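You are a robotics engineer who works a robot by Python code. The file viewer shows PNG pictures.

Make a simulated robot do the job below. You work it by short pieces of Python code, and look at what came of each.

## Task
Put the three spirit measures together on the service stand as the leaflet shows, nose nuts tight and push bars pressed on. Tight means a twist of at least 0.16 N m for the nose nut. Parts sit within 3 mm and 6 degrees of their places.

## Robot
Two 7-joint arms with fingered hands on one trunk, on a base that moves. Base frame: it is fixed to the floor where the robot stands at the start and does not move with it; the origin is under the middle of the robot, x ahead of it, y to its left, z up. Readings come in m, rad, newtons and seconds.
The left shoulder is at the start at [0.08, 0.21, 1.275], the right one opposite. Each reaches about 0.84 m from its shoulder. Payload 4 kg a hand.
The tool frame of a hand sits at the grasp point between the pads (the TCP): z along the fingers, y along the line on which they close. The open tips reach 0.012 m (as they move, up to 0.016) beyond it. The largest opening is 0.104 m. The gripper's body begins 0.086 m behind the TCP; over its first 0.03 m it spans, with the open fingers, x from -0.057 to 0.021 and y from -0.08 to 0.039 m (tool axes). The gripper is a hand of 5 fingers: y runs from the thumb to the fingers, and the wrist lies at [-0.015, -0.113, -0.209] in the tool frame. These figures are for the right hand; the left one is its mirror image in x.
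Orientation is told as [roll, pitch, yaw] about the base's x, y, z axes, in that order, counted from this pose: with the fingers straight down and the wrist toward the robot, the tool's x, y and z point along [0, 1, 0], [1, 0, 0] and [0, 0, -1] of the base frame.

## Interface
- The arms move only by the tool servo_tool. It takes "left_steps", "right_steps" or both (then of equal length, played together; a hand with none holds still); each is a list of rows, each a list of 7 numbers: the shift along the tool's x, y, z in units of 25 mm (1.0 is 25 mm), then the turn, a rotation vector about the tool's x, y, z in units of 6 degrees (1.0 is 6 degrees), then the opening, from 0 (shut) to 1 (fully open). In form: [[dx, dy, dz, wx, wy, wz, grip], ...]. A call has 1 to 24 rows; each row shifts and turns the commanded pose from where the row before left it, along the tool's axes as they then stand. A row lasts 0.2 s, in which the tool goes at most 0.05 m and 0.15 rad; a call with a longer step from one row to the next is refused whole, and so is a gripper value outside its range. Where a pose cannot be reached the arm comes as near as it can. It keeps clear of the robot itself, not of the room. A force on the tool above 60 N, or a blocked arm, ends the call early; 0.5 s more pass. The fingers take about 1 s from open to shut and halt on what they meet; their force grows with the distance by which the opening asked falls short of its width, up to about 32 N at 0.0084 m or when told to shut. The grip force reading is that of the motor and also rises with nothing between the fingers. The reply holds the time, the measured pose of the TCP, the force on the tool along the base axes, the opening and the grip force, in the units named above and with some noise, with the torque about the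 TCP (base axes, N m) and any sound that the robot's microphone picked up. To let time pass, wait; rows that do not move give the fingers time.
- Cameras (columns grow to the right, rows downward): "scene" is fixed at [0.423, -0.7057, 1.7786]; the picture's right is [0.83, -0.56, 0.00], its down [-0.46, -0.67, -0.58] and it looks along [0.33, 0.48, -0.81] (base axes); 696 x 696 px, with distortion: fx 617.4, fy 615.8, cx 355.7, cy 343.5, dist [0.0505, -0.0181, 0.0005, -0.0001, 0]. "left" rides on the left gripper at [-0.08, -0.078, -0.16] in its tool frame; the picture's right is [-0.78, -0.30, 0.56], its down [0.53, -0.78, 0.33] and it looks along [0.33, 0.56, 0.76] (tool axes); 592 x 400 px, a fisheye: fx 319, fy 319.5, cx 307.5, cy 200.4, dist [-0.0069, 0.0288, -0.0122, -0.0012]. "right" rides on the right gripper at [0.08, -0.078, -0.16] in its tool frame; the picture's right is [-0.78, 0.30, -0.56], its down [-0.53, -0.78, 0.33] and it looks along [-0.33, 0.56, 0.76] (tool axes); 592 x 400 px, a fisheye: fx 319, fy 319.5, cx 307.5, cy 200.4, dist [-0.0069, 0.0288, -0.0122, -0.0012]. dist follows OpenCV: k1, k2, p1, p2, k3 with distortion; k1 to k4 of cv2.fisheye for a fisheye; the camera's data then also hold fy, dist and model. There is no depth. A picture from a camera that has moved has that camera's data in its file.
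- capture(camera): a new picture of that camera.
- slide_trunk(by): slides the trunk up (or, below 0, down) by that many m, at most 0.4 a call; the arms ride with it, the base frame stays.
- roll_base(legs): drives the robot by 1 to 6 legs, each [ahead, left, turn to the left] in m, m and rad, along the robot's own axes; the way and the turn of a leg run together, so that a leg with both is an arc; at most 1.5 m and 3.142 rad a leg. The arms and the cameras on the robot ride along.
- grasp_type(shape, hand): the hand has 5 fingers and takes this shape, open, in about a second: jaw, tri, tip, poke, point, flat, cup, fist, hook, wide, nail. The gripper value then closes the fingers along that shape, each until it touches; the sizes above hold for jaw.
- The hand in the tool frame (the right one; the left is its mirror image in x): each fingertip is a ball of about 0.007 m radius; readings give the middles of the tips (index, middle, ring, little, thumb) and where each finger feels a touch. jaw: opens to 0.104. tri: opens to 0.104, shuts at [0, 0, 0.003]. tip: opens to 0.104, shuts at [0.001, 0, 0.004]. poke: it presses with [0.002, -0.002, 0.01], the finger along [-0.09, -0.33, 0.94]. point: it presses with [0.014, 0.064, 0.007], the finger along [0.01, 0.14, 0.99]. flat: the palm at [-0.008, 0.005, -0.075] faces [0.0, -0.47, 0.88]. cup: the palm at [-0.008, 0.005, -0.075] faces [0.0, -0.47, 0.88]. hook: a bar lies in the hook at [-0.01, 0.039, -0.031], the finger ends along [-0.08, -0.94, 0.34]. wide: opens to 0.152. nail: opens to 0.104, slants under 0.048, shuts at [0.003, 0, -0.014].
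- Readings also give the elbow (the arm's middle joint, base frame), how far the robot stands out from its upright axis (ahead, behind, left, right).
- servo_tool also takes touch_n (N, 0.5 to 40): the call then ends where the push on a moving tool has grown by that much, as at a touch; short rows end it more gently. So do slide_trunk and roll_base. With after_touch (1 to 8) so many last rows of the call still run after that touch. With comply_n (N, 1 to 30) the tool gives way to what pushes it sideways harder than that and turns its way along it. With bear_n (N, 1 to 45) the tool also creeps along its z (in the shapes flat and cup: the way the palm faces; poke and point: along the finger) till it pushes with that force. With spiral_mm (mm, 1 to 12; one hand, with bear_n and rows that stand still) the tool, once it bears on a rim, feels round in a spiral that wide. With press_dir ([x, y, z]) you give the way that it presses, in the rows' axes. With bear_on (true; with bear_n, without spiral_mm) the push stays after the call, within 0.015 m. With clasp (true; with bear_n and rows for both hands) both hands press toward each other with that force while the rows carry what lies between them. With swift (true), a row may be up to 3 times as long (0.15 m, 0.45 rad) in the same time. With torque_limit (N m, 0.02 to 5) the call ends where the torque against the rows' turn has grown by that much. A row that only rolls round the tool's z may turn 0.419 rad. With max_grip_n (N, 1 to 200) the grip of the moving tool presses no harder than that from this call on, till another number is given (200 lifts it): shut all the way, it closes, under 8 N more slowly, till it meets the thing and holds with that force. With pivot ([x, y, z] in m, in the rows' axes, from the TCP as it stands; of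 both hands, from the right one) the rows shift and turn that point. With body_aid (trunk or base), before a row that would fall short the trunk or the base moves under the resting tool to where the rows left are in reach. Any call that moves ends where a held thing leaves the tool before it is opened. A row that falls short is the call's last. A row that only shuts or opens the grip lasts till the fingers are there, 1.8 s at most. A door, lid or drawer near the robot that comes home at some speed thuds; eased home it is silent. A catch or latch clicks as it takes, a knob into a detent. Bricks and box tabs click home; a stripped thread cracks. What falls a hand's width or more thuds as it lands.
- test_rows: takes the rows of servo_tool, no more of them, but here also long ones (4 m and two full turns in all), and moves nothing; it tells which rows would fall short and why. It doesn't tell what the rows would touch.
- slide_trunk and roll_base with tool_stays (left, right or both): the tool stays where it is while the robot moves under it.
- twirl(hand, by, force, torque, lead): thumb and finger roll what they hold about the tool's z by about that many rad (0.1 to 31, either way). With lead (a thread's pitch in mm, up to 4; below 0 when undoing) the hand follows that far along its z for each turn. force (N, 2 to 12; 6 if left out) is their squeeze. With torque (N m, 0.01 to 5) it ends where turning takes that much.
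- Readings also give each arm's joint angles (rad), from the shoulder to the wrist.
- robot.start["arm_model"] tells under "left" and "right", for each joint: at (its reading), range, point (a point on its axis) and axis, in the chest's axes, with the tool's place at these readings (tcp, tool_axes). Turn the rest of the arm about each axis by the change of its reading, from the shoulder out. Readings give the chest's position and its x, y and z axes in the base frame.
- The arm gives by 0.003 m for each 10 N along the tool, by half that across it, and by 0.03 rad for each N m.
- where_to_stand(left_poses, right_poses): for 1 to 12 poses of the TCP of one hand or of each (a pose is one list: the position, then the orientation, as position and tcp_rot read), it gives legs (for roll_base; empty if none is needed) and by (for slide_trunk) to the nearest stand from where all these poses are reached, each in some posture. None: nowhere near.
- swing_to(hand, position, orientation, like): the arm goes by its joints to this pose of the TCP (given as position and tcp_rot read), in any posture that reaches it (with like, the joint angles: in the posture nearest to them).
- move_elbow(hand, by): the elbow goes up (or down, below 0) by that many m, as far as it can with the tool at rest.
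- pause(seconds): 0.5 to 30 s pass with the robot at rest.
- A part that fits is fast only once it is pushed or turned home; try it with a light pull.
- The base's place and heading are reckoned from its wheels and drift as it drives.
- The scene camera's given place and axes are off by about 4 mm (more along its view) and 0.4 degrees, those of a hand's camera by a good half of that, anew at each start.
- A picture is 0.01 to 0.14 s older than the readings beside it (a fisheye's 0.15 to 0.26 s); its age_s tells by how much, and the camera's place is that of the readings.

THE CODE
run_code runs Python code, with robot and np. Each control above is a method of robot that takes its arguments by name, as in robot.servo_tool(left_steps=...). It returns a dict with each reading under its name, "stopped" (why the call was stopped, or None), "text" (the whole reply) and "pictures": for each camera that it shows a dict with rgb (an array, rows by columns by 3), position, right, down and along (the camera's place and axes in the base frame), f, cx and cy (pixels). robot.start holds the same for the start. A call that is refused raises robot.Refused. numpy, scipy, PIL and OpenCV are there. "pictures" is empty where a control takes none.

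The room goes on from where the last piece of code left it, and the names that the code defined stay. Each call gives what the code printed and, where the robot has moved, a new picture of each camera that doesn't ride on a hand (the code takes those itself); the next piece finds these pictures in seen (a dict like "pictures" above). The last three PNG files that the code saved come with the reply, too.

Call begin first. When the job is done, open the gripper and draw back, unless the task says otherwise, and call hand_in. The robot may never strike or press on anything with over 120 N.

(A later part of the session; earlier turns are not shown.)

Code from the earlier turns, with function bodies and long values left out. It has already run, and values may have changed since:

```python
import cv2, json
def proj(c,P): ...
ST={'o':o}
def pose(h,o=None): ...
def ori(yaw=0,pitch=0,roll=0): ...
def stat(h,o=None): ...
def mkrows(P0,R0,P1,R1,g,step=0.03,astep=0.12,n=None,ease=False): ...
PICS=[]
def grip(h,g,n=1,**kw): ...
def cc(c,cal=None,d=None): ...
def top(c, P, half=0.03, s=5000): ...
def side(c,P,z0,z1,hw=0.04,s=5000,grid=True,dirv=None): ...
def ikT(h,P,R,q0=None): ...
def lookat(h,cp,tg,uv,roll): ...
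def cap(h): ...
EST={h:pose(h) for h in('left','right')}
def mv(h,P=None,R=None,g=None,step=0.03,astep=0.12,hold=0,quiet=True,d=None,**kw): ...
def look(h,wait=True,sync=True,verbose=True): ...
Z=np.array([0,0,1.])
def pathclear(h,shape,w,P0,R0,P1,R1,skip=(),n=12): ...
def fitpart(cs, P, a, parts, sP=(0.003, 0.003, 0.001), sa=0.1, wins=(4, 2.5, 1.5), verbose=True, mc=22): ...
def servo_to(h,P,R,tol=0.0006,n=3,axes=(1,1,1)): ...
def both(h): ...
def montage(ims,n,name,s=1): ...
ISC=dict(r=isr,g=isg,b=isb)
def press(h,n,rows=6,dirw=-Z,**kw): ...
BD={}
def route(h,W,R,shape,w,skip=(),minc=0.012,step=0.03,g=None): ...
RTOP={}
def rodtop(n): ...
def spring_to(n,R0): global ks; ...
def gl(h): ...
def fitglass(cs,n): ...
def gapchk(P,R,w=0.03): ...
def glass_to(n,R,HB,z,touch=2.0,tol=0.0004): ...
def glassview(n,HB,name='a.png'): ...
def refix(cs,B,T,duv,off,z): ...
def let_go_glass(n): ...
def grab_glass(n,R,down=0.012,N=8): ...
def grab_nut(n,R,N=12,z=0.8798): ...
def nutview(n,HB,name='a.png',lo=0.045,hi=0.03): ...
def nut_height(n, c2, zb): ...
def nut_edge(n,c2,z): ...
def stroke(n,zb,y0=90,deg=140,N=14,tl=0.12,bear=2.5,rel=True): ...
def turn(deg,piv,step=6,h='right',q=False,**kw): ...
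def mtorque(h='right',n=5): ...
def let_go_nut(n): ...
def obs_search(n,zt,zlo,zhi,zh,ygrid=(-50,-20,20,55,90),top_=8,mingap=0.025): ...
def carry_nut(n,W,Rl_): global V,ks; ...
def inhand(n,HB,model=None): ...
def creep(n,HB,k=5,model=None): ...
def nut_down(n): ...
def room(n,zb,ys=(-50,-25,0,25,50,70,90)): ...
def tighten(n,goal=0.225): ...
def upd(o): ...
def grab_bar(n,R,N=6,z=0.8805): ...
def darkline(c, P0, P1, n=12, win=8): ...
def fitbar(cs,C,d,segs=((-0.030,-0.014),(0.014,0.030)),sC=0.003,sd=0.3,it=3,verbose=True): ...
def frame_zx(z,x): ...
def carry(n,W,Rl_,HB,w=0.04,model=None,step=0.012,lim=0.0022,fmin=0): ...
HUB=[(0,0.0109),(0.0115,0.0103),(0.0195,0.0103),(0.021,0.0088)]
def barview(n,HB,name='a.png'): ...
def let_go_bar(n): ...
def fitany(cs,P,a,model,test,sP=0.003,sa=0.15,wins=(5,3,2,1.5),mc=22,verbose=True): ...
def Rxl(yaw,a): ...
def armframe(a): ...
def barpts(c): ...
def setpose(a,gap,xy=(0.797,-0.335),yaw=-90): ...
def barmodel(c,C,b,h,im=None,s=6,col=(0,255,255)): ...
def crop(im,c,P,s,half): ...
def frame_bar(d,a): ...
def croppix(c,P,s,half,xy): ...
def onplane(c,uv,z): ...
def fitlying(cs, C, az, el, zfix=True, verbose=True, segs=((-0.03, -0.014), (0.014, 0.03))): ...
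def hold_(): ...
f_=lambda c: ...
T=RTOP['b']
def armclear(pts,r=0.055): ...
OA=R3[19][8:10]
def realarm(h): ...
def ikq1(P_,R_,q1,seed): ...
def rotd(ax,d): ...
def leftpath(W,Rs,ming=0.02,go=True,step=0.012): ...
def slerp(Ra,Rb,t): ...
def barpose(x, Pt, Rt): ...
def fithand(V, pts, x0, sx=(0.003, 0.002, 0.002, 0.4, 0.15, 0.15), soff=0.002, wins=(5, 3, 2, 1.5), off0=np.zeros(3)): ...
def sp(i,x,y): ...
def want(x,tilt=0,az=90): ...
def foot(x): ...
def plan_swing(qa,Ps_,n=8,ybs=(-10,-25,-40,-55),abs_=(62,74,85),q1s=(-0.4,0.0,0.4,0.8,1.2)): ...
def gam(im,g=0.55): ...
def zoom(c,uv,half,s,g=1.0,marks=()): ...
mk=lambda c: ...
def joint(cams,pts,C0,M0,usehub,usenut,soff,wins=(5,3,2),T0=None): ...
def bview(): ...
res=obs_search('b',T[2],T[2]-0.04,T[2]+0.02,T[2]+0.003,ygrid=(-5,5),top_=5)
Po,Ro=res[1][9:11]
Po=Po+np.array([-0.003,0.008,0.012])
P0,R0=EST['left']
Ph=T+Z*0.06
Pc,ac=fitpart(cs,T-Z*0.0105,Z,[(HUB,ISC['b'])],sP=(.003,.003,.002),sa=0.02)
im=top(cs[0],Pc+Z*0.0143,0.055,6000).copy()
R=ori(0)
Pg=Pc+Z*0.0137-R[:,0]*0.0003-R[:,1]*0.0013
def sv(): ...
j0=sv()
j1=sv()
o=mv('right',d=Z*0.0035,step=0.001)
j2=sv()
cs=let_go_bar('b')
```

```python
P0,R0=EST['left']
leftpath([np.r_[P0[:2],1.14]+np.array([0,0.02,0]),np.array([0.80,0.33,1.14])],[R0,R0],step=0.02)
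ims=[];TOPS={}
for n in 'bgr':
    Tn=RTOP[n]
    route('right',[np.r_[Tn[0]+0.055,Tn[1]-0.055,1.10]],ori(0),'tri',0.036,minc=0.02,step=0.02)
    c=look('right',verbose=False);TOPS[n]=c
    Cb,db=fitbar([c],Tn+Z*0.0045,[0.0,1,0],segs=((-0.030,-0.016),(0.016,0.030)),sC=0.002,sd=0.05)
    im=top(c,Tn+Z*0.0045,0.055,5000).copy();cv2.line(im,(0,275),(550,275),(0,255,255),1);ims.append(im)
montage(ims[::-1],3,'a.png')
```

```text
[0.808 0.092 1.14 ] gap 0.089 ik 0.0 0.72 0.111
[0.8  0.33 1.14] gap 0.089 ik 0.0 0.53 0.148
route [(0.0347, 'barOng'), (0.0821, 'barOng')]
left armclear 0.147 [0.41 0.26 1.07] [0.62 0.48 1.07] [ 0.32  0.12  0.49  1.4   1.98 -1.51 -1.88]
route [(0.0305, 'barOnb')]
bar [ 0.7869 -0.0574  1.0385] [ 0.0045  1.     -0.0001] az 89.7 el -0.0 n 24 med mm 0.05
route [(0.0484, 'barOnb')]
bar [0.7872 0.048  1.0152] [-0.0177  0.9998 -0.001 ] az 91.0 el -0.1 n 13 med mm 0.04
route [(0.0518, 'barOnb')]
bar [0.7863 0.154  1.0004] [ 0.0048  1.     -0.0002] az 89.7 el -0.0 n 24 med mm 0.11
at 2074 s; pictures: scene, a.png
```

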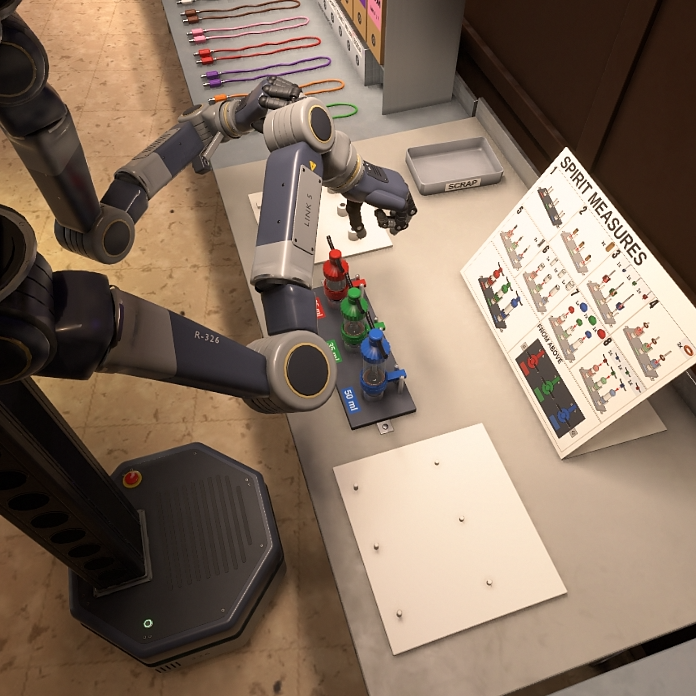

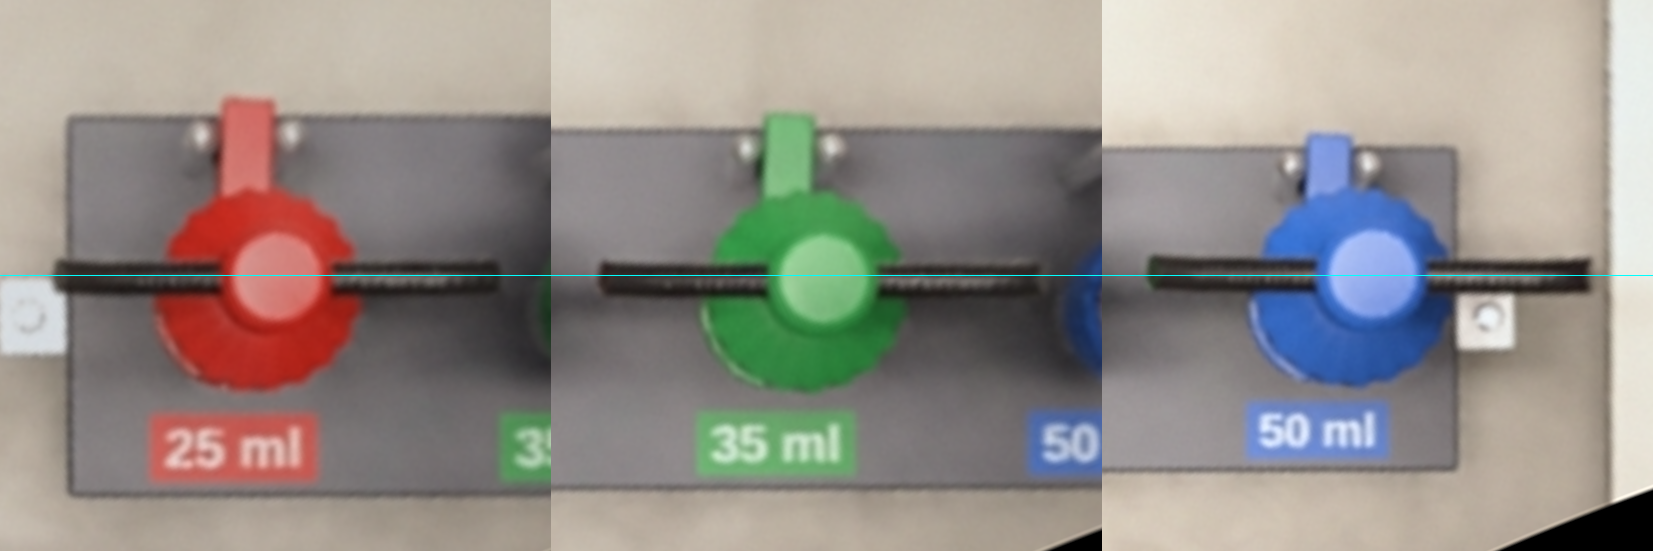

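```python
route('right',[np.array([0.80,0.05,1.13]),np.array([0.74,-0.20,1.13])],ori(0),'tri',0.036,minc=0.02,step=0.025)
best=None
for cp_ in ([0.55,-0.04,1.06],[0.56,-0.08,1.08],[0.54,0.0,1.08]):
  for roll in (-50,-35,-20,0):
    for uv in ((150,200),(130,240)):
        Po,Ro=lookat('right',np.array(cp_),np.array([0.787,0.048,0.955]),uv,roll)
        pc=pathclear('right','tri',0.036,*EST['right'],Po,Ro)[0];q,e,mg,pts=ikT('right',Po,Ro)
        print(cp_,roll,uv,np.round(Po,2),pc,round(e,4),round(mg,2),np.round(q,1),round(armclear(pts),2))
```

```text
route [(0.0695, 'barOng'), (0.072, 'barOnb')]
[0.55, -0.04, 1.06] -50 (150, 200) [ 0.74 -0.06  1.04] 0.009 0.0 0.62 [ 0.2 -0.5 -0.2  2.   1.6 -0.4 -2. ] 0.2
[0.55, -0.04, 1.06] -50 (130, 240) [ 0.74 -0.05  1.06] 0.0282 0.0 0.59 [ 0.6 -0.6 -0.3  1.9  1.7 -0.7 -2.2] 0.19
[0.55, -0.04, 1.06] -35 (150, 200) [ 0.74 -0.07  1.01] 0.0131 0.0 0.58 [ 0.5 -0.6 -0.3  1.9  1.6 -0.5 -1.9] 0.18
[0.55, -0.04, 1.06] -35 (130, 240) [ 0.74 -0.06  1.04] 0.0119 0.0 0.55 [ 0.7 -0.6 -0.3  1.9  1.7 -0.8 -2.1] 0.18
[0.55, -0.04, 1.06] -20 (150, 200) [ 0.73 -0.07  0.99] 0.0093 0.0 0.53 [ 0.6 -0.6 -0.3  1.8  1.7 -0.6 -1.8] 0.17
[0.55, -0.04, 1.06] -20 (130, 240) [ 0.74 -0.08  1.01] 0.0174 0.0 0.5 [ 0.8 -0.6 -0.4  1.8  1.8 -0.8 -2. ] 0.16
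[0.55, -0.04, 1.06] 0 (150, 200) [ 0.72 -0.07  0.96] 0.0221 0.0439 0.0 [ 1.4  0.8 -2.6  1.8 -1.2 -0.9  2.5] 0.15
[0.55, -0.04, 1.06] 0 (130, 240) [ 0.72 -0.08  0.98] 0.0189 0.0465 0.0 [ 1.3  0.8 -2.6  1.7 -1.3 -1.1  2.6] 0.14
[0.56, -0.08, 1.08] -50 (150, 200) [ 0.75 -0.07  1.05] 0.0112 0.0 0.6 [-0.  -0.4  0.1  2.   1.4 -0.7 -1.7] 0.2
[0.56, -0.08, 1.08] -50 (130, 240) [ 0.75 -0.06  1.07] 0.0253 0.0 0.63 [ 0.3 -0.4 -0.1  1.9  1.5 -0.8 -1.9] 0.19
[0.56, -0.08, 1.08] -35 (150, 200) [ 0.75 -0.08  1.03] 0.0064 0.0 0.65 [ 0.2 -0.4 -0.   1.9  1.4 -0.7 -1.6] 0.19
[0.56, -0.08, 1.08] -35 (130, 240) [ 0.75 -0.07  1.05] 0.0133 0.0 0.69 [ 0.5 -0.4 -0.2  1.9  1.6 -0.8 -1.8] 0.18
[0.56, -0.08, 1.08] -20 (150, 200) [ 0.74 -0.09  1.  ] 0.0079 0.0 0.69 [ 0.4 -0.5 -0.1  1.9  1.5 -0.7 -1.5] 0.18
[0.56, -0.08, 1.08] -20 (130, 240) [ 0.75 -0.09  1.02] 0.0069 0.0 0.67 [ 0.6 -0.5 -0.2  1.8  1.6 -0.8 -1.6] 0.17
[0.56, -0.08, 1.08] 0 (150, 200) [ 0.72 -0.09  0.97] 0.0188 0.0161 0.0 [ 1.8  0.8 -2.6  1.8  1.6  0.4 -0.5] 0.16
[0.56, -0.08, 1.08] 0 (130, 240) [ 0.73 -0.09  0.99] 0.0166 0.0206 0.0 [ 1.8  0.8 -2.6  1.8  1.4  0.5 -0.4] 0.16
[0.54, 0.0, 1.08] -50 (150, 200) [ 0.73 -0.05  1.04] 0.0269 0.0 0.51 [-0.3 -0.6 -0.1  2.1 -1.1 -0.2  0.7] 0.23
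[0.54, 0.0, 1.08] -50 (130, 240) [ 0.73 -0.04  1.06] 0.0414 0.0 0.54 [-0.2 -0.6 -0.1  2.   0.6  0.1 -0.9] 0.22
[0.54, 0.0, 1.08] -35 (150, 200) [ 0.72 -0.06  1.02] 0.0298 0.0 0.52 [ 0.1 -0.6 -0.2  2.   0.7  0.  -0.9] 0.22
[0.54, 0.0, 1.08] -35 (130, 240) [ 0.72 -0.06  1.04] 0.0299 0.0 0.55 [-0.3 -0.6 -0.1  2.   0.9  0.3 -1. ] 0.21
[0.54, 0.0, 1.08] -20 (150, 200) [ 0.71 -0.06  1.  ] 0.0299 0.0 0.52 [-0.2 -0.6 -0.1  1.9  1.3  0.3 -1.1] 0.21
[0.54, 0.0, 1.08] -20 (130, 240) [ 0.71 -0.07  1.02] 0.0341 0.0325 0.0 [ 0.9  0.9 -2.6  1.9 -1.  -1.6  2.1] 0.2
[0.54, 0.0, 1.08] 0 (150, 200) [ 0.69 -0.06  0.97] 0.0381 0.0355 0.0 [ 0.7  0.8 -2.6  1.8 -0.7 -1.7  2.5] 0.2
[0.54, 0.0, 1.08] 0 (130, 240) [ 0.7  -0.07  0.99] 0.0381 0.0349 0.0 [ 0.7  0.8 -2.6  1.8 -0.8 -1.8  2.6] 0.19
at 2078 s; pictures: scene
```

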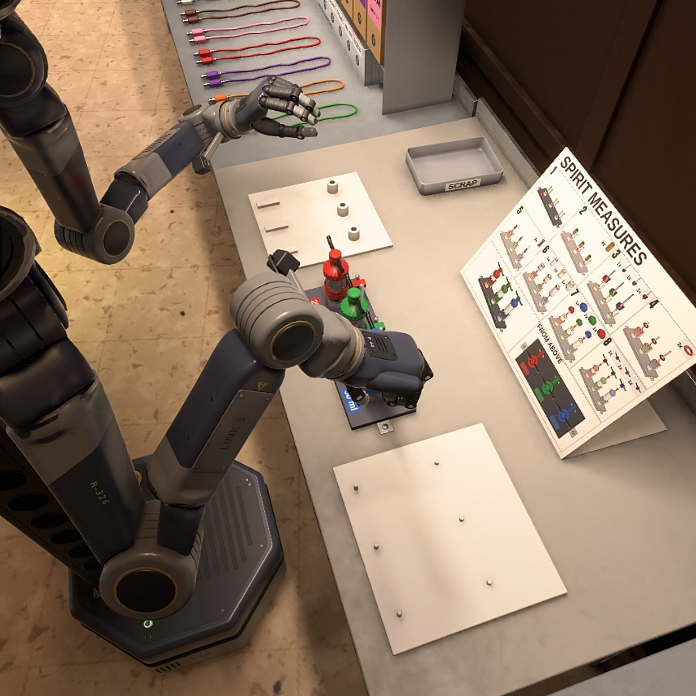

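```python
EST['left']=pose('left');cand=[]
for cp_ in ([0.55,0.24,1.04],[0.56,0.28,1.03],[0.53,0.20,1.05],[0.58,0.32,1.02]):
  for roll in (30,45,60):
    for uv in ((470,200),(490,220)):
        Po,Ro=lookat('left',np.array(cp_),np.array([0.787,0.048,0.955]),uv,roll)
        pc=pathclear('left','tri',0.02,*EST['left'],Po,Ro)[0];q,e,mg,pts=ikT('left',Po,Ro)
        if pc>0.04 and e<1e-3 and mg>0.2:cand.append((cp_,roll,uv,Po,Ro));print(len(cand)-1,cp_,roll,uv,np.round(Po,2),pc,round(mg,2),np.round(q,1))
Po,Ro=cand[0][3:]
rows=mkrows(*EST['left'],Po,Ro,0.2,0.03,0.12);tx=robot.test_rows(left_steps=rows)['text'];print(tx[:60])
if tx.startswith('every'):
    leftpath([Po],[Ro],step=0.02);cF=look('left')
    montage([side(cF,RTOP[n],0.868,1.06,0.05,4500) for n in 'rgb'],3,'a.png');montage([cv2.resize(cF['rgb'],None,fx=2.5,fy=2.5,interpolation=cv2.INTER_CUBIC)],1,'b.png')
```

```text
0 [0.55, 0.24, 1.04] 45 (490, 220) [0.74 0.2  1.05] 0.0437 0.81 [ 0.5 -0.3 -0.   1.7  1.8 -1.2 -2. ]
1 [0.55, 0.24, 1.04] 60 (470, 200) [0.74 0.19 1.05] 0.0485 0.75 [ 0.3 -0.3  0.1  1.8  1.7 -1.1 -2.2]
2 [0.55, 0.24, 1.04] 60 (490, 220) [0.73 0.18 1.07] 0.058 0.77 [ 0.4 -0.3  0.   1.8  1.7 -1.2 -2.2]
3 [0.56, 0.28, 1.03] 45 (490, 220) [0.74 0.22 1.04] 0.045 0.68 [ 0.2 -0.2  0.3  1.6  1.9 -1.3 -2. ]
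4 [0.56, 0.28, 1.03] 60 (470, 200) [0.74 0.21 1.05] 0.0471 0.72 [-0.1 -0.2  0.5  1.7  1.8 -1.3 -2.2]
5 [0.56, 0.28, 1.03] 60 (490, 220) [0.74 0.2  1.07] 0.0562 0.66 [ 0.  -0.2  0.4  1.7  1.9 -1.3 -2.2]
6 [0.53, 0.2, 1.05] 30 (470, 200) [0.72 0.2  1.01] 0.0409 0.63 [ 0.6 -0.5 -0.1  1.8  1.7 -1.  -1.9]
7 [0.53, 0.2, 1.05] 30 (490, 220) [0.72 0.2  1.03] 0.0467 0.62 [ 0.7 -0.5 -0.2  1.8  1.8 -1.  -2. ]
8 [0.53, 0.2, 1.05] 45 (470, 200) [0.72 0.19 1.04] 0.0524 0.64 [ 0.6 -0.5 -0.1  1.9  1.7 -1.  -2.1]
9 [0.53, 0.2, 1.05] 45 (490, 220) [0.72 0.19 1.05] 0.0583 0.63 [ 0.7 -0.5 -0.2  1.9  1.7 -1.1 -2.1]
10 [0.53, 0.2, 1.05] 60 (470, 200) [0.72 0.17 1.06] 0.0616 0.62 [ 0.4 -0.5 -0.1  1.9  1.6 -1.  -2.2]
11 [0.53, 0.2, 1.05] 60 (490, 220) [0.72 0.17 1.07] 0.07 0.64 [ 0.5 -0.5 -0.1  1.9  1.7 -1.1 -2.3]
12 [0.58, 0.32, 1.02] 45 (490, 220) [0.76 0.24 1.04] 0.0484 0.51 [-0.7 -0.1  1.3  1.4  1.9 -1.5 -2. ]
13 [0.58, 0.32, 1.02] 60 (470, 200) [0.75 0.22 1.05] 0.0474 0.56 [-0.8 -0.2  1.2  1.5  1.9 -1.4 -2.2]
14 [0.58, 0.32, 1.02] 60 (490, 220) [0.74 0.22 1.06] 0.0553 0.51 [-0.8 -0.2  1.2  1.5  1.9 -1.5 -2.2]
every row is in reach
left fingertips at the last pose, as n
[0.741 0.2   1.047] gap 0.342 ik 0.0 0.81 0.151
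route [(0.0437, 'barOnr')]
left armclear 0.153 [0.28 0.24 1.09] [0.55 0.35 1.06] [ 0.13 -0.35  0.25  1.72  1.9  -1.08 -2.08]
lm 6 ['l1', 't00', 't01', 't10', 't11', 't12'] d [-0.8 -1.   0.1  0.2  0.2 -0.5] res 0.09
seen pose [0.7409 0.2002 1.0461] [ 24.99 -57.6  -57.5 ] seen-cmd [-0.1 -0.3 -0.5]
at 2082 s; pictures: scene, a.png, b.png
```

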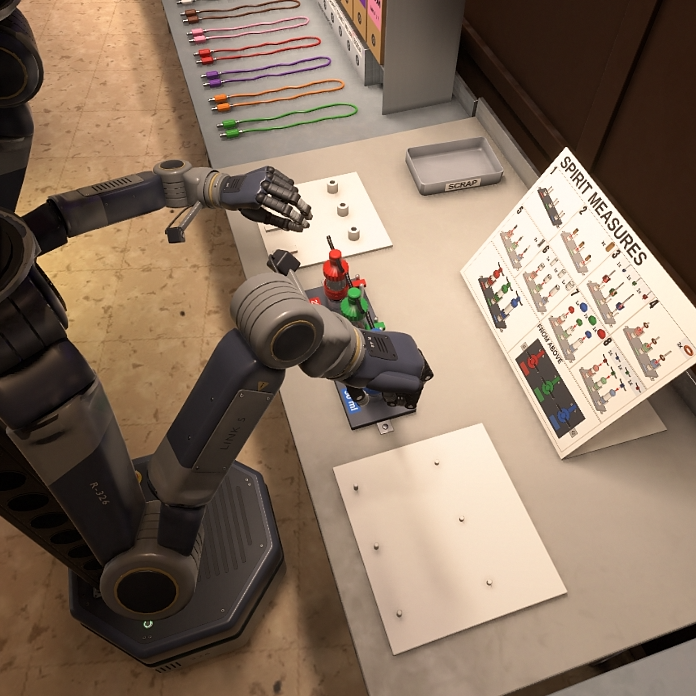

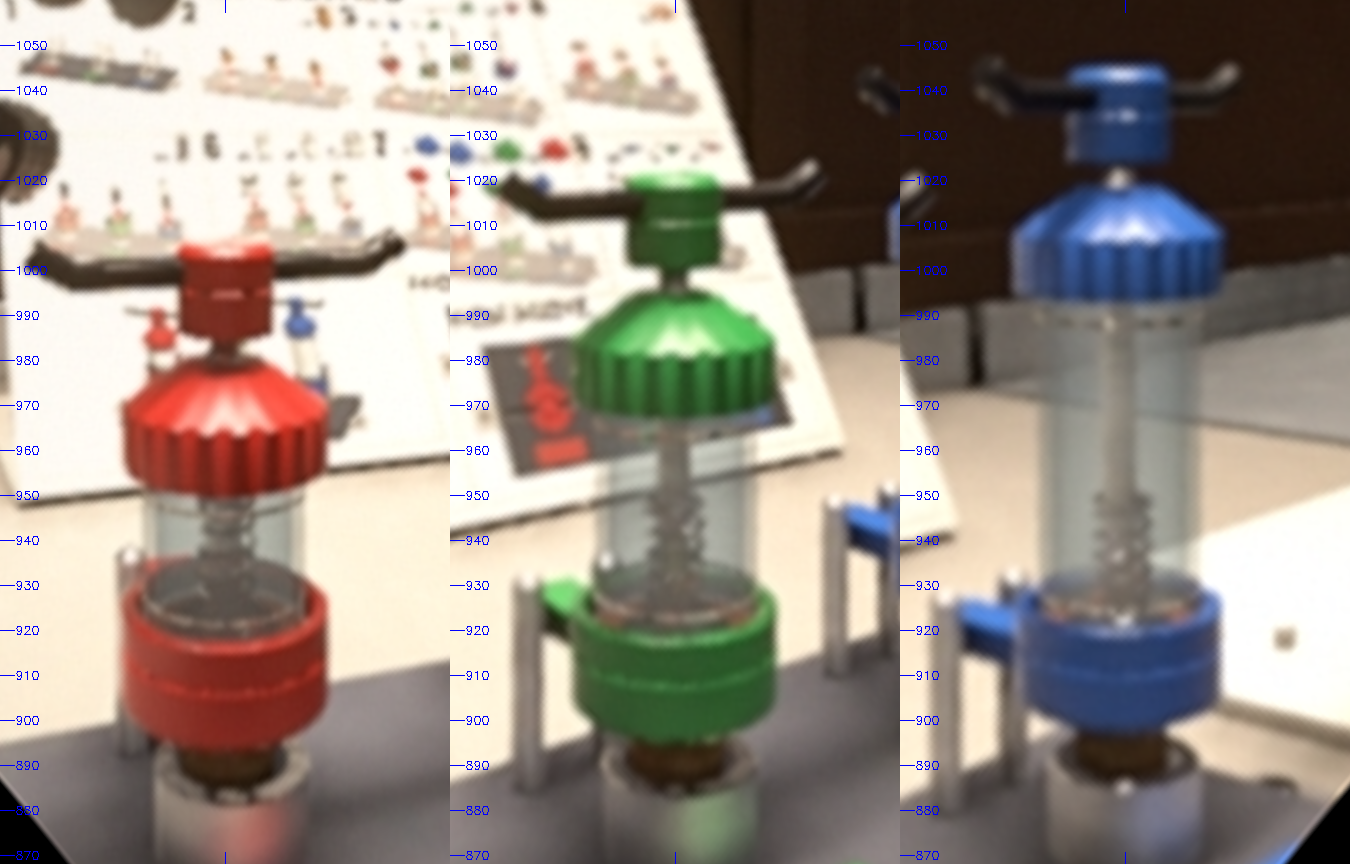

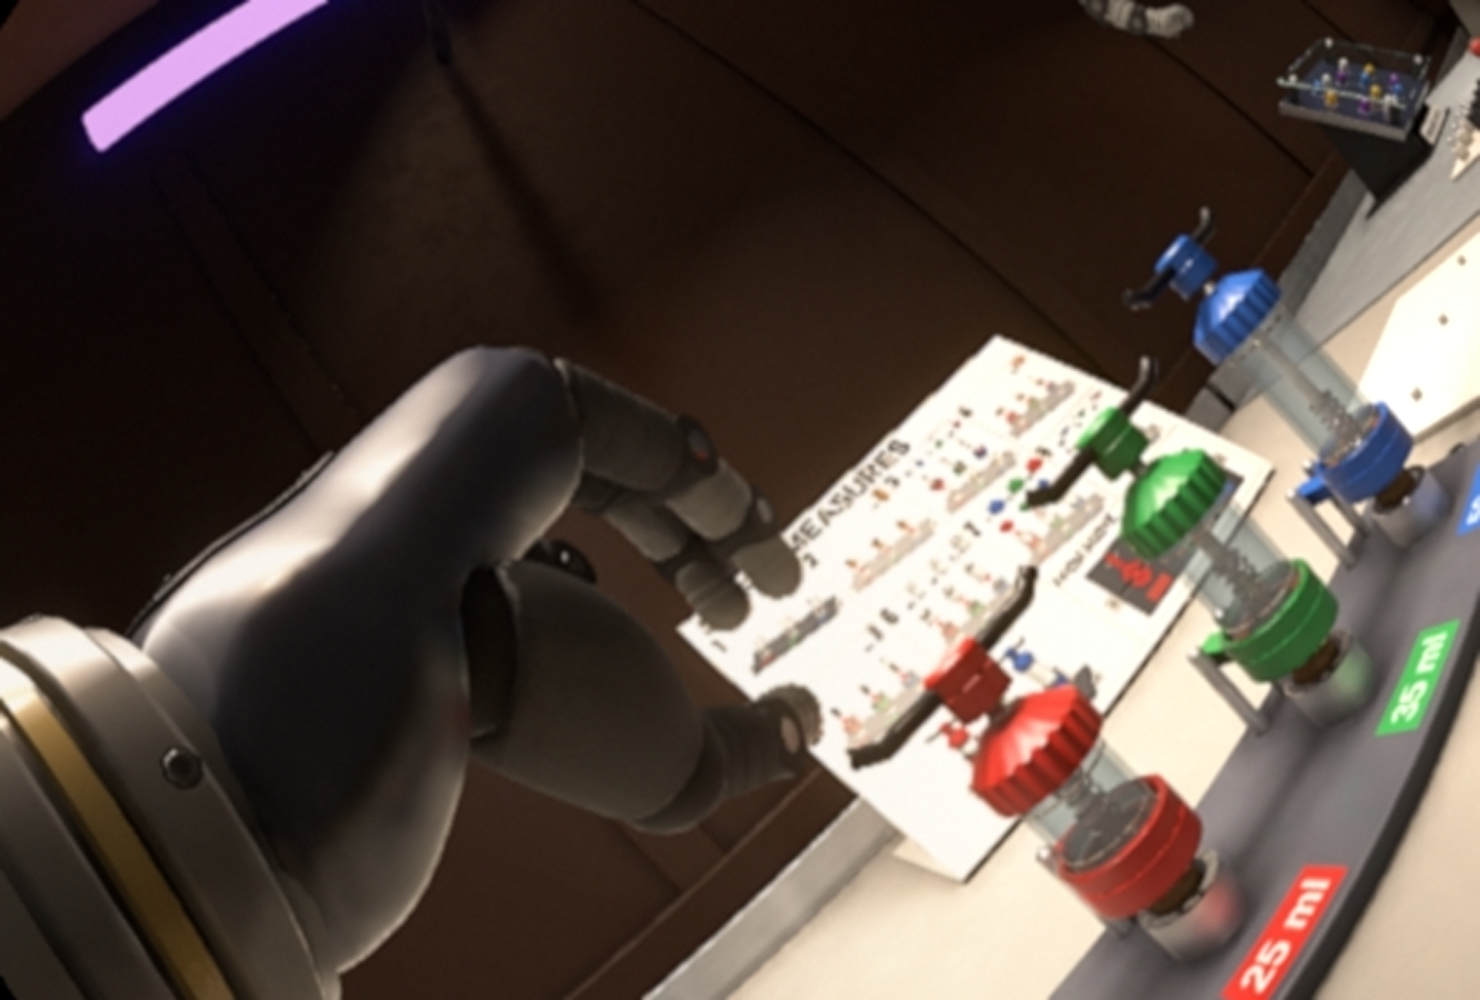

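```python
Q={n:np.r_[BD[n][0][:2],0.922] for n in 'rgb'}
def vis(c,P):
    if c.get('hand') is None:return None
    k=cc(c);d=P-k['position'];dist=np.linalg.norm(d)
    if d@k['along']<0.5*dist or dist>0.33:return None
    u=proj(k,P)
    if not(30<u[0]<562 and 30<u[1]<370):return None
    if c['hand']=='right' and u[0]>300 and u[1]>130:return None
    if c['hand']=='left' and u[0]<310 and u[1]>130:return None
    return dist,np.degrees(np.arcsin(-d[2]/dist))
L=[(c['id'],)+vis(c,Q['r']) for c in PICS if vis(c,Q['r']) is not None and vis(c,Q['r'])[1]>30]
print(len(PICS),len(L));print([(i,round(d,2),round(e)) for i,d,e in L])
sel=[L[int(j)][0] for j in np.linspace(0,len(L)-1,24)]
ims=[]
for i in sel:
    im=top(PICS[i],Q['r'],0.035,4000).copy();cv2.putText(im,str(i),(5,18),0,0.6,(0,255,255),2);ims.append(im)
montage(ims,6,'a.png')
```

```text
861 211
[(15, np.float64(0.25), 69), (21, np.float64(0.29), 54), (40, np.float64(0.25), 74), (41, np.float64(0.28), 58), (42, np.float64(0.28), 57), (43, np.float64(0.29), 45), (44, np.float64(0.32), 55), (45, np.float64(0.24), 76), (116, np.float64(0.25), 59), (118, np.float64(0.25), 59), (164, np.float64(0.26), 63), (196, np.float64(0.33), 31), (208, np.float64(0.24), 52), (209, np.float64(0.23), 51), (224, np.float64(0.27), 69), (226, np.float64(0.2), 63), (228, np.float64(0.2), 62), (230, np.float64(0.2), 62), (286, np.float64(0.3), 76), (287, np.float64(0.32), 66), (288, np.float64(0.3), 77), (289, np.float64(0.29), 87), (299, np.float64(0.31), 66), (301, np.float64(0.31), 64), (303, np.float64(0.29), 67), (304, np.float64(0.29), 66), (305, np.float64(0.29), 66), (306, np.float64(0.29), 66), (307, np.float64(0.29), 66), (309, np.float64(0.29), 66), (310, np.float64(0.29), 66), (311, np.float64(0.29), 66), (312, np.float64(0.28),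 67), (313, np.float64(0.28), 67), (315, np.float64(0.27), 65), (317, np.float64(0.25), 63), (318, np.float64(0.23), 60), (319, np.float64(0.22), 58), (320, np.float64(0.28), 67), (328, np.float64(0.3), 76), (332, np.float64(0.31), 65), (333, np.float64(0.31), 65), (334, np.float64(0.31), 65), (335, np.float64(0.31), 65), (336, np.float64(0.31), 65), (338, np.float64(0.29), 64), (340, np.float64(0.27), 61), (341, np.float64(0.25), 59), (342, np.float64(0.23), 56), (343, np.float64(0.22), 54), (344, np.float64(0.22), 54), (346, np.float64(0.31), 65), (364, np.float64(0.32), 48), (365, np.float64(0.3), 45), (366, np.float64(0.29), 43), (367, np.float64(0.29), 43), (380, np.float64(0.3), 68), (382, np.float64(0.3), 67), (384, np.float64(0.3), 68), (386, np.float64(0.3), 68), (387, np.float64(0.3), 68), (388, np.float64(0.29), 68), (389, np.float64(0.25), 64), (390, np.float64(0.22), 60), (391, np.float64(0.22), 60), (392, np.float64(0.22), 60), (393, np.float64(0.22), 60), (394, np.float64(0.22), 60), (396, np.float64(0.22), 59), (397, np.float64(0.22), 60), (398, np.float64(0.22), 60), (399, np.float64(0.22), 60), (401, np.float64(0.22), 58), (403, np.float64(0.28), 66), (413, np.float64(0.32), 70), (414, np.float64(0.32), 70), (415, np.float64(0.32), 70), (417, np.float64(0.27), 65), (418, np.float64(0.27), 65), (419, np.float64(0.23), 62), (420, np.float64(0.23), 62), (421, np.float64(0.23), 62), (422, np.float64(0.24), 62), (423, np.float64(0.24), 62), (425, np.float64(0.23), 62), (427, np.float64(0.23), 61), (429, np.float64(0.29), 68), (443, np.float64(0.32), 55), (444, np.float64(0.32), 55), (445, np.float64(0.29), 51), (446, np.float64(0.29), 51), (447, np.float64(0.29), 51), (448, np.float64(0.29), 51), (449, np.float64(0.29), 51), (451, np.float64(0.29), 50), (464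, np.float64(0.29), 67), (466, np.float64(0.29), 68), (468, np.float64(0.28), 67), (469, np.float64(0.27), 66), (470, np.float64(0.27), 66), (471, np.float64(0.27), 66), (472, np.float64(0.27), 66), (474, np.float64(0.26), 64), (476, np.float64(0.25), 63), (477, np.float64(0.24), 62), (479, np.float64(0.24), 62), (481, np.float64(0.24), 61), (483, np.float64(0.24), 62), (484, np.float64(0.24), 62), (485, np.float64(0.24), 62), (486, np.float64(0.24), 62), (488, np.float64(0.23), 62), (489, np.float64(0.23), 62), (490, np.float64(0.23), 62), (491, np.float64(0.23), 62), (493, np.float64(0.23), 62), (494, np.float64(0.23), 61), (495, np.float64(0.23), 61), (497, np.float64(0.23), 61), (498, np.float64(0.23), 61), (499, np.float64(0.24), 62), (501, np.float64(0.23), 62), (502, np.float64(0.23), 62), (503, np.float64(0.23), 61), (505, np.float64(0.23), 61), (506, np.float64(0.23), 62), (507, np.float64(0.23), 62), (509, np.float64(0.23), 62), (510, np.float64(0.23), 62), (511, np.float64(0.23), 62), (513, np.float64(0.23), 62), (514, np.float64(0.23), 61), (515, np.float64(0.23), 61), (517, np.float64(0.23), 61), (518, np.float64(0.23), 61), (519, np.float64(0.28), 66), (544, np.float64(0.28), 77), (545, np.float64(0.29), 68), (546, np.float64(0.29), 68), (548, np.float64(0.29), 68), (549, np.float64(0.28), 67), (550, np.float64(0.28), 67), (551, np.float64(0.28), 67), (552, np.float64(0.28), 67), (554, np.float64(0.28), 67), (555, np.float64(0.27), 66), (557, np.float64(0.26), 65), (558, np.float64(0.25), 64), (560, np.float64(0.3), 49), (561, np.float64(0.3), 48), (562, np.float64(0.3), 48), (564, np.float64(0.3), 48), (565, np.float64(0.3), 48), (566, np.float64(0.3), 48), (568, np.float64(0.3), 48), (569, np.float64(0.3), 48), (570, np.float64(0.3), 48), (573, np.float64(0.3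), 48), (574, np.float64(0.3), 48), (577, np.float64(0.3), 48), (578, np.float64(0.3), 48), (581, np.float64(0.3), 48), (585, np.float64(0.3), 48), (586, np.float64(0.3), 48), (592, np.float64(0.27), 53), (593, np.float64(0.27), 55), (594, np.float64(0.3), 68), (621, np.float64(0.33), 52), (622, np.float64(0.32), 50), (691, np.float64(0.22), 74), (692, np.float64(0.28), 83), (693, np.float64(0.29), 74), (694, np.float64(0.28), 89), (696, np.float64(0.3), 67), (698, np.float64(0.28), 72), (699, np.float64(0.28), 72), (700, np.float64(0.28), 72), (701, np.float64(0.28), 72), (703, np.float64(0.28), 71), (704, np.float64(0.28), 71), (705, np.float64(0.28), 71), (706, np.float64(0.26), 70), (708, np.float64(0.26), 70), (710, np.float64(0.26), 70), (712, np.float64(0.27), 70), (714, np.float64(0.31), 74), (759, np.float64(0.29), 73), (760, np.float64(0.3), 68), (761, np.float64(0.29), 67), (763, np.float64(0.29), 67), (765, np.float64(0.29), 67), (767, np.float64(0.29), 67), (768, np.float64(0.27), 66), (769, np.float64(0.27), 66), (771, np.float64(0.27), 66), (772, np.float64(0.27), 66), (773, np.float64(0.27), 66), (774, np.float64(0.27), 66), (776, np.float64(0.27), 66), (777, np.float64(0.26), 65), (779, np.float64(0.26), 65), (781, np.float64(0.26), 65), (783, np.float64(0.26), 65), (785, np.float64(0.3), 69), (844, np.float64(0.31), 62), (845, np.float64(0.31), 61), (846, np.float64(0.31), 62), (847, np.float64(0.31), 62), (849, np.float64(0.31), 62), (851, np.float64(0.31), 62), (853, np.float64(0.31), 62)]
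at 2082 s; pictures: a.png
```

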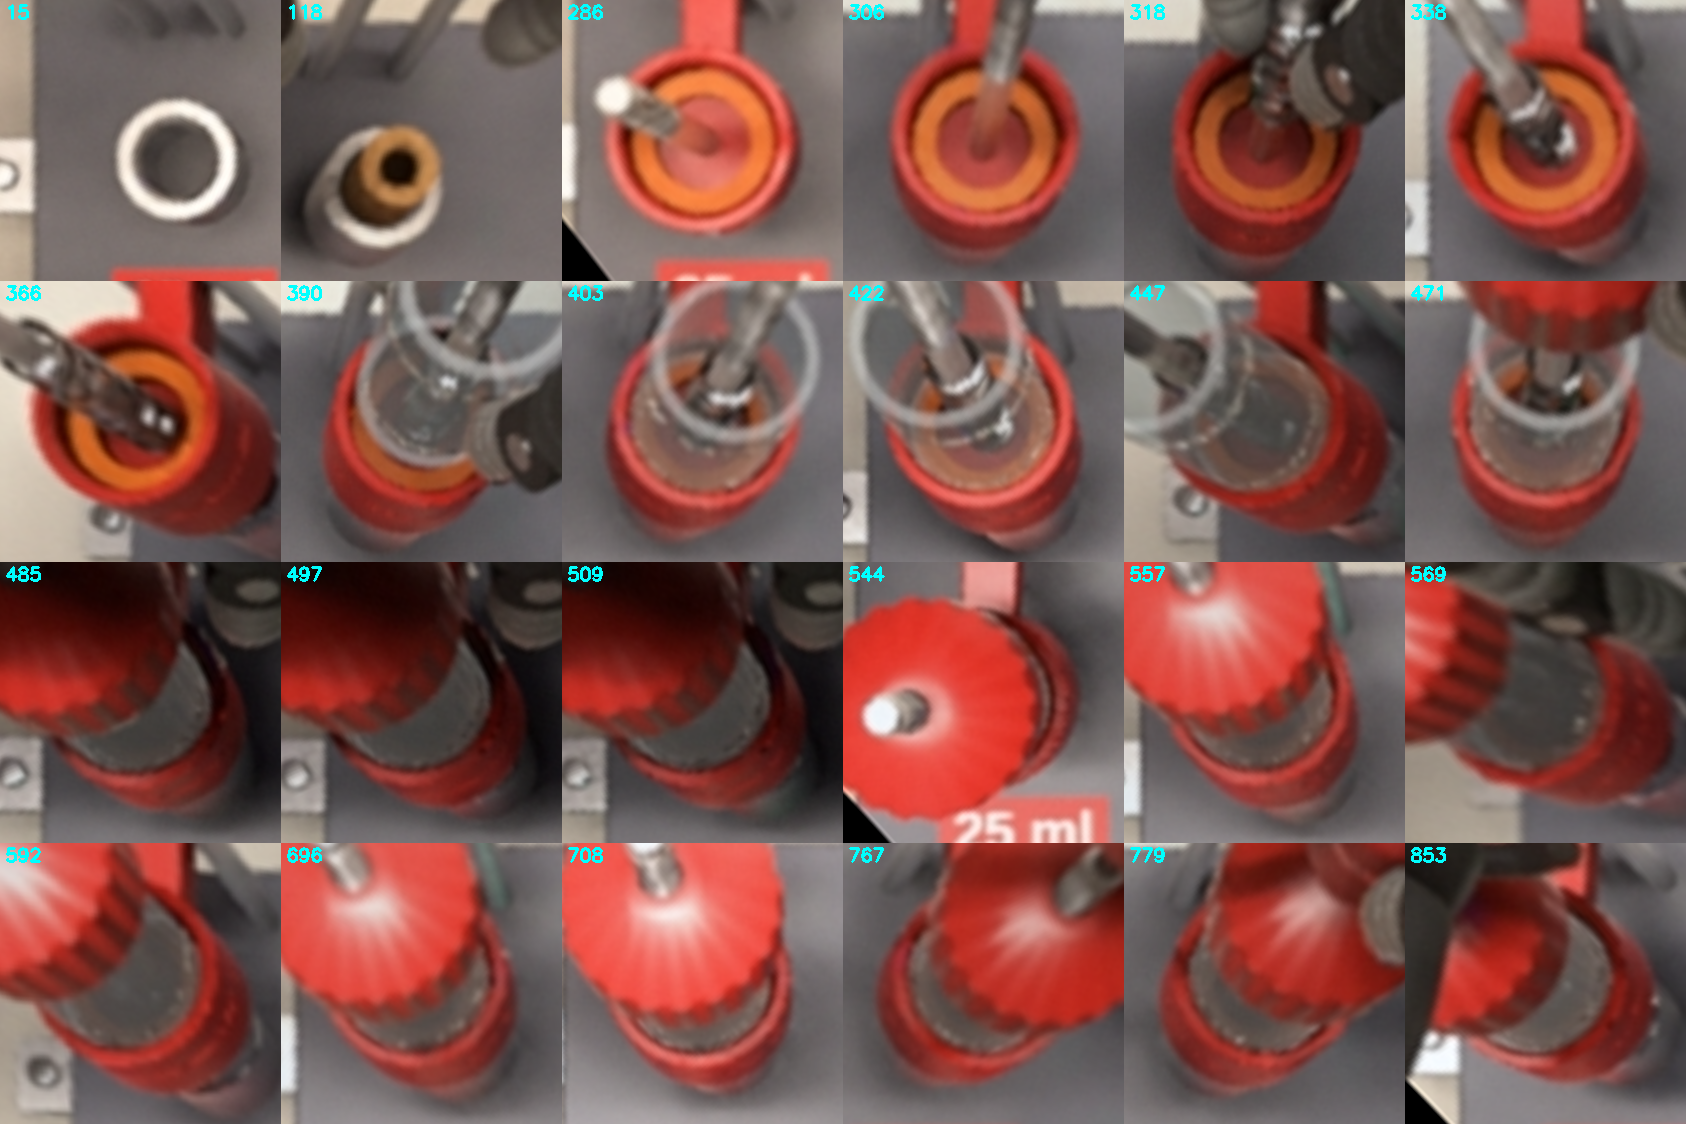

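```python
P0,R0=EST['left']
leftpath([np.array([0.71,0.27,1.09]),np.array([0.70,0.38,1.14])],[R0,slerp(R0,ori(0),0.3)],step=0.02)
route('right',[np.array([0.70,-0.33,1.14])],ori(0),'tri',0.036,minc=0.02,step=0.025)
grip('left',1.0,3);grip('right',1.0,3)
upd(robot.pause(seconds=3));stat('left');stat('right')
cS=cap('scene')
montage([cv2.resize(cS['rgb'][160:470,230:480],None,fx=3,fy=3,interpolation=cv2.INTER_CUBIC)],1,'a.png')
```

```text
[0.71 0.27 1.09] gap 0.342 ik 0.0 0.7 0.204
[0.7  0.38 1.14] gap 0.377 ik 0.0 0.34 0.263
route [(0.0436, 'barOnr'), (0.1202, 'barOnr')]
left armclear 0.257 [0.4  0.25 1.07] [0.5  0.49 1.22] [ 0.28  0.05  0.88  2.    1.4  -1.7  -1.22]
route [(0.1139, 'barOnb')]
left t 2101.5 P [0.7006 0.3802 1.1409] rpy [  7.2 -42.7 -31.5] F [-0.1  0.1  0.5] T [-0.02 -0.02  0.  ] w 0.0974 gf 0.0 stopped: None
    left_mean force: [-0.07, 0.05, -0.06] | right_mean force: [0.06, 0.02, 0.04]
right t 2101.5 P [ 0.7029 -0.3296  1.1412] rpy [ 0.  -0.1  0.3] F [0.9 1.  0.1] T [ 0.01  0.   -0.02] w 0.0975 gf 0.0 stopped: None
    left_mean force: [-0.07, 0.05, -0.06] | right_mean force: [0.06, 0.02, 0.04]
at 2102 s; pictures: scene, a.png
```

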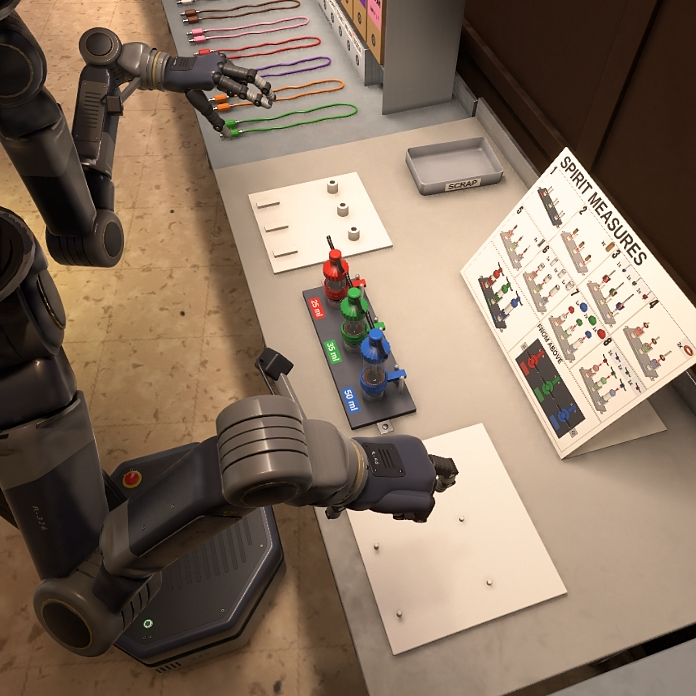

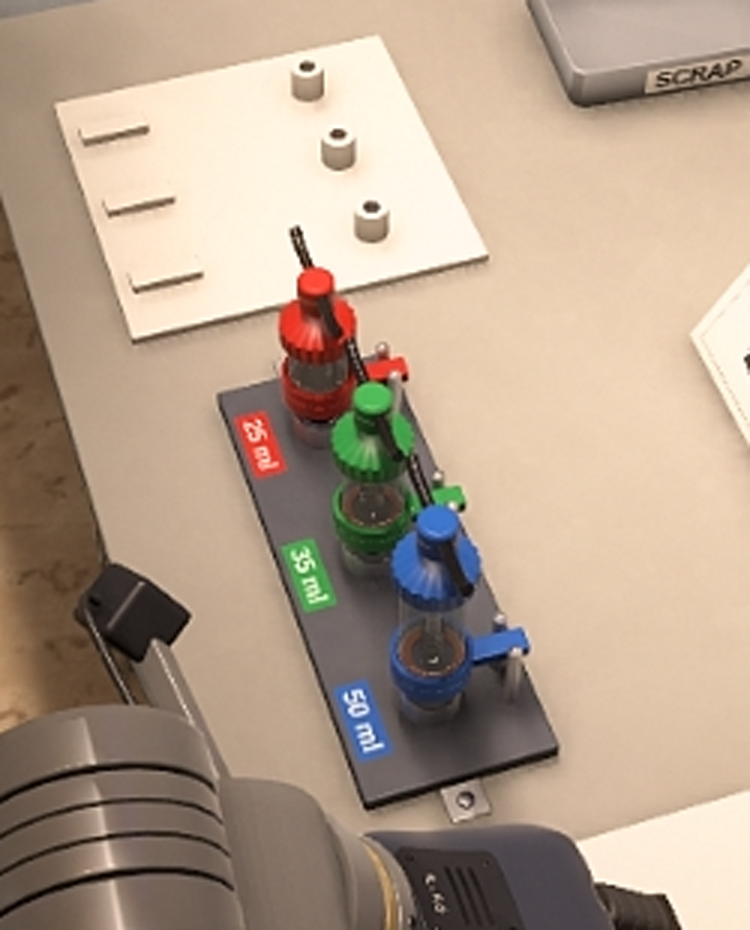

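Request:
hand_in()

```text
Handed in.
```

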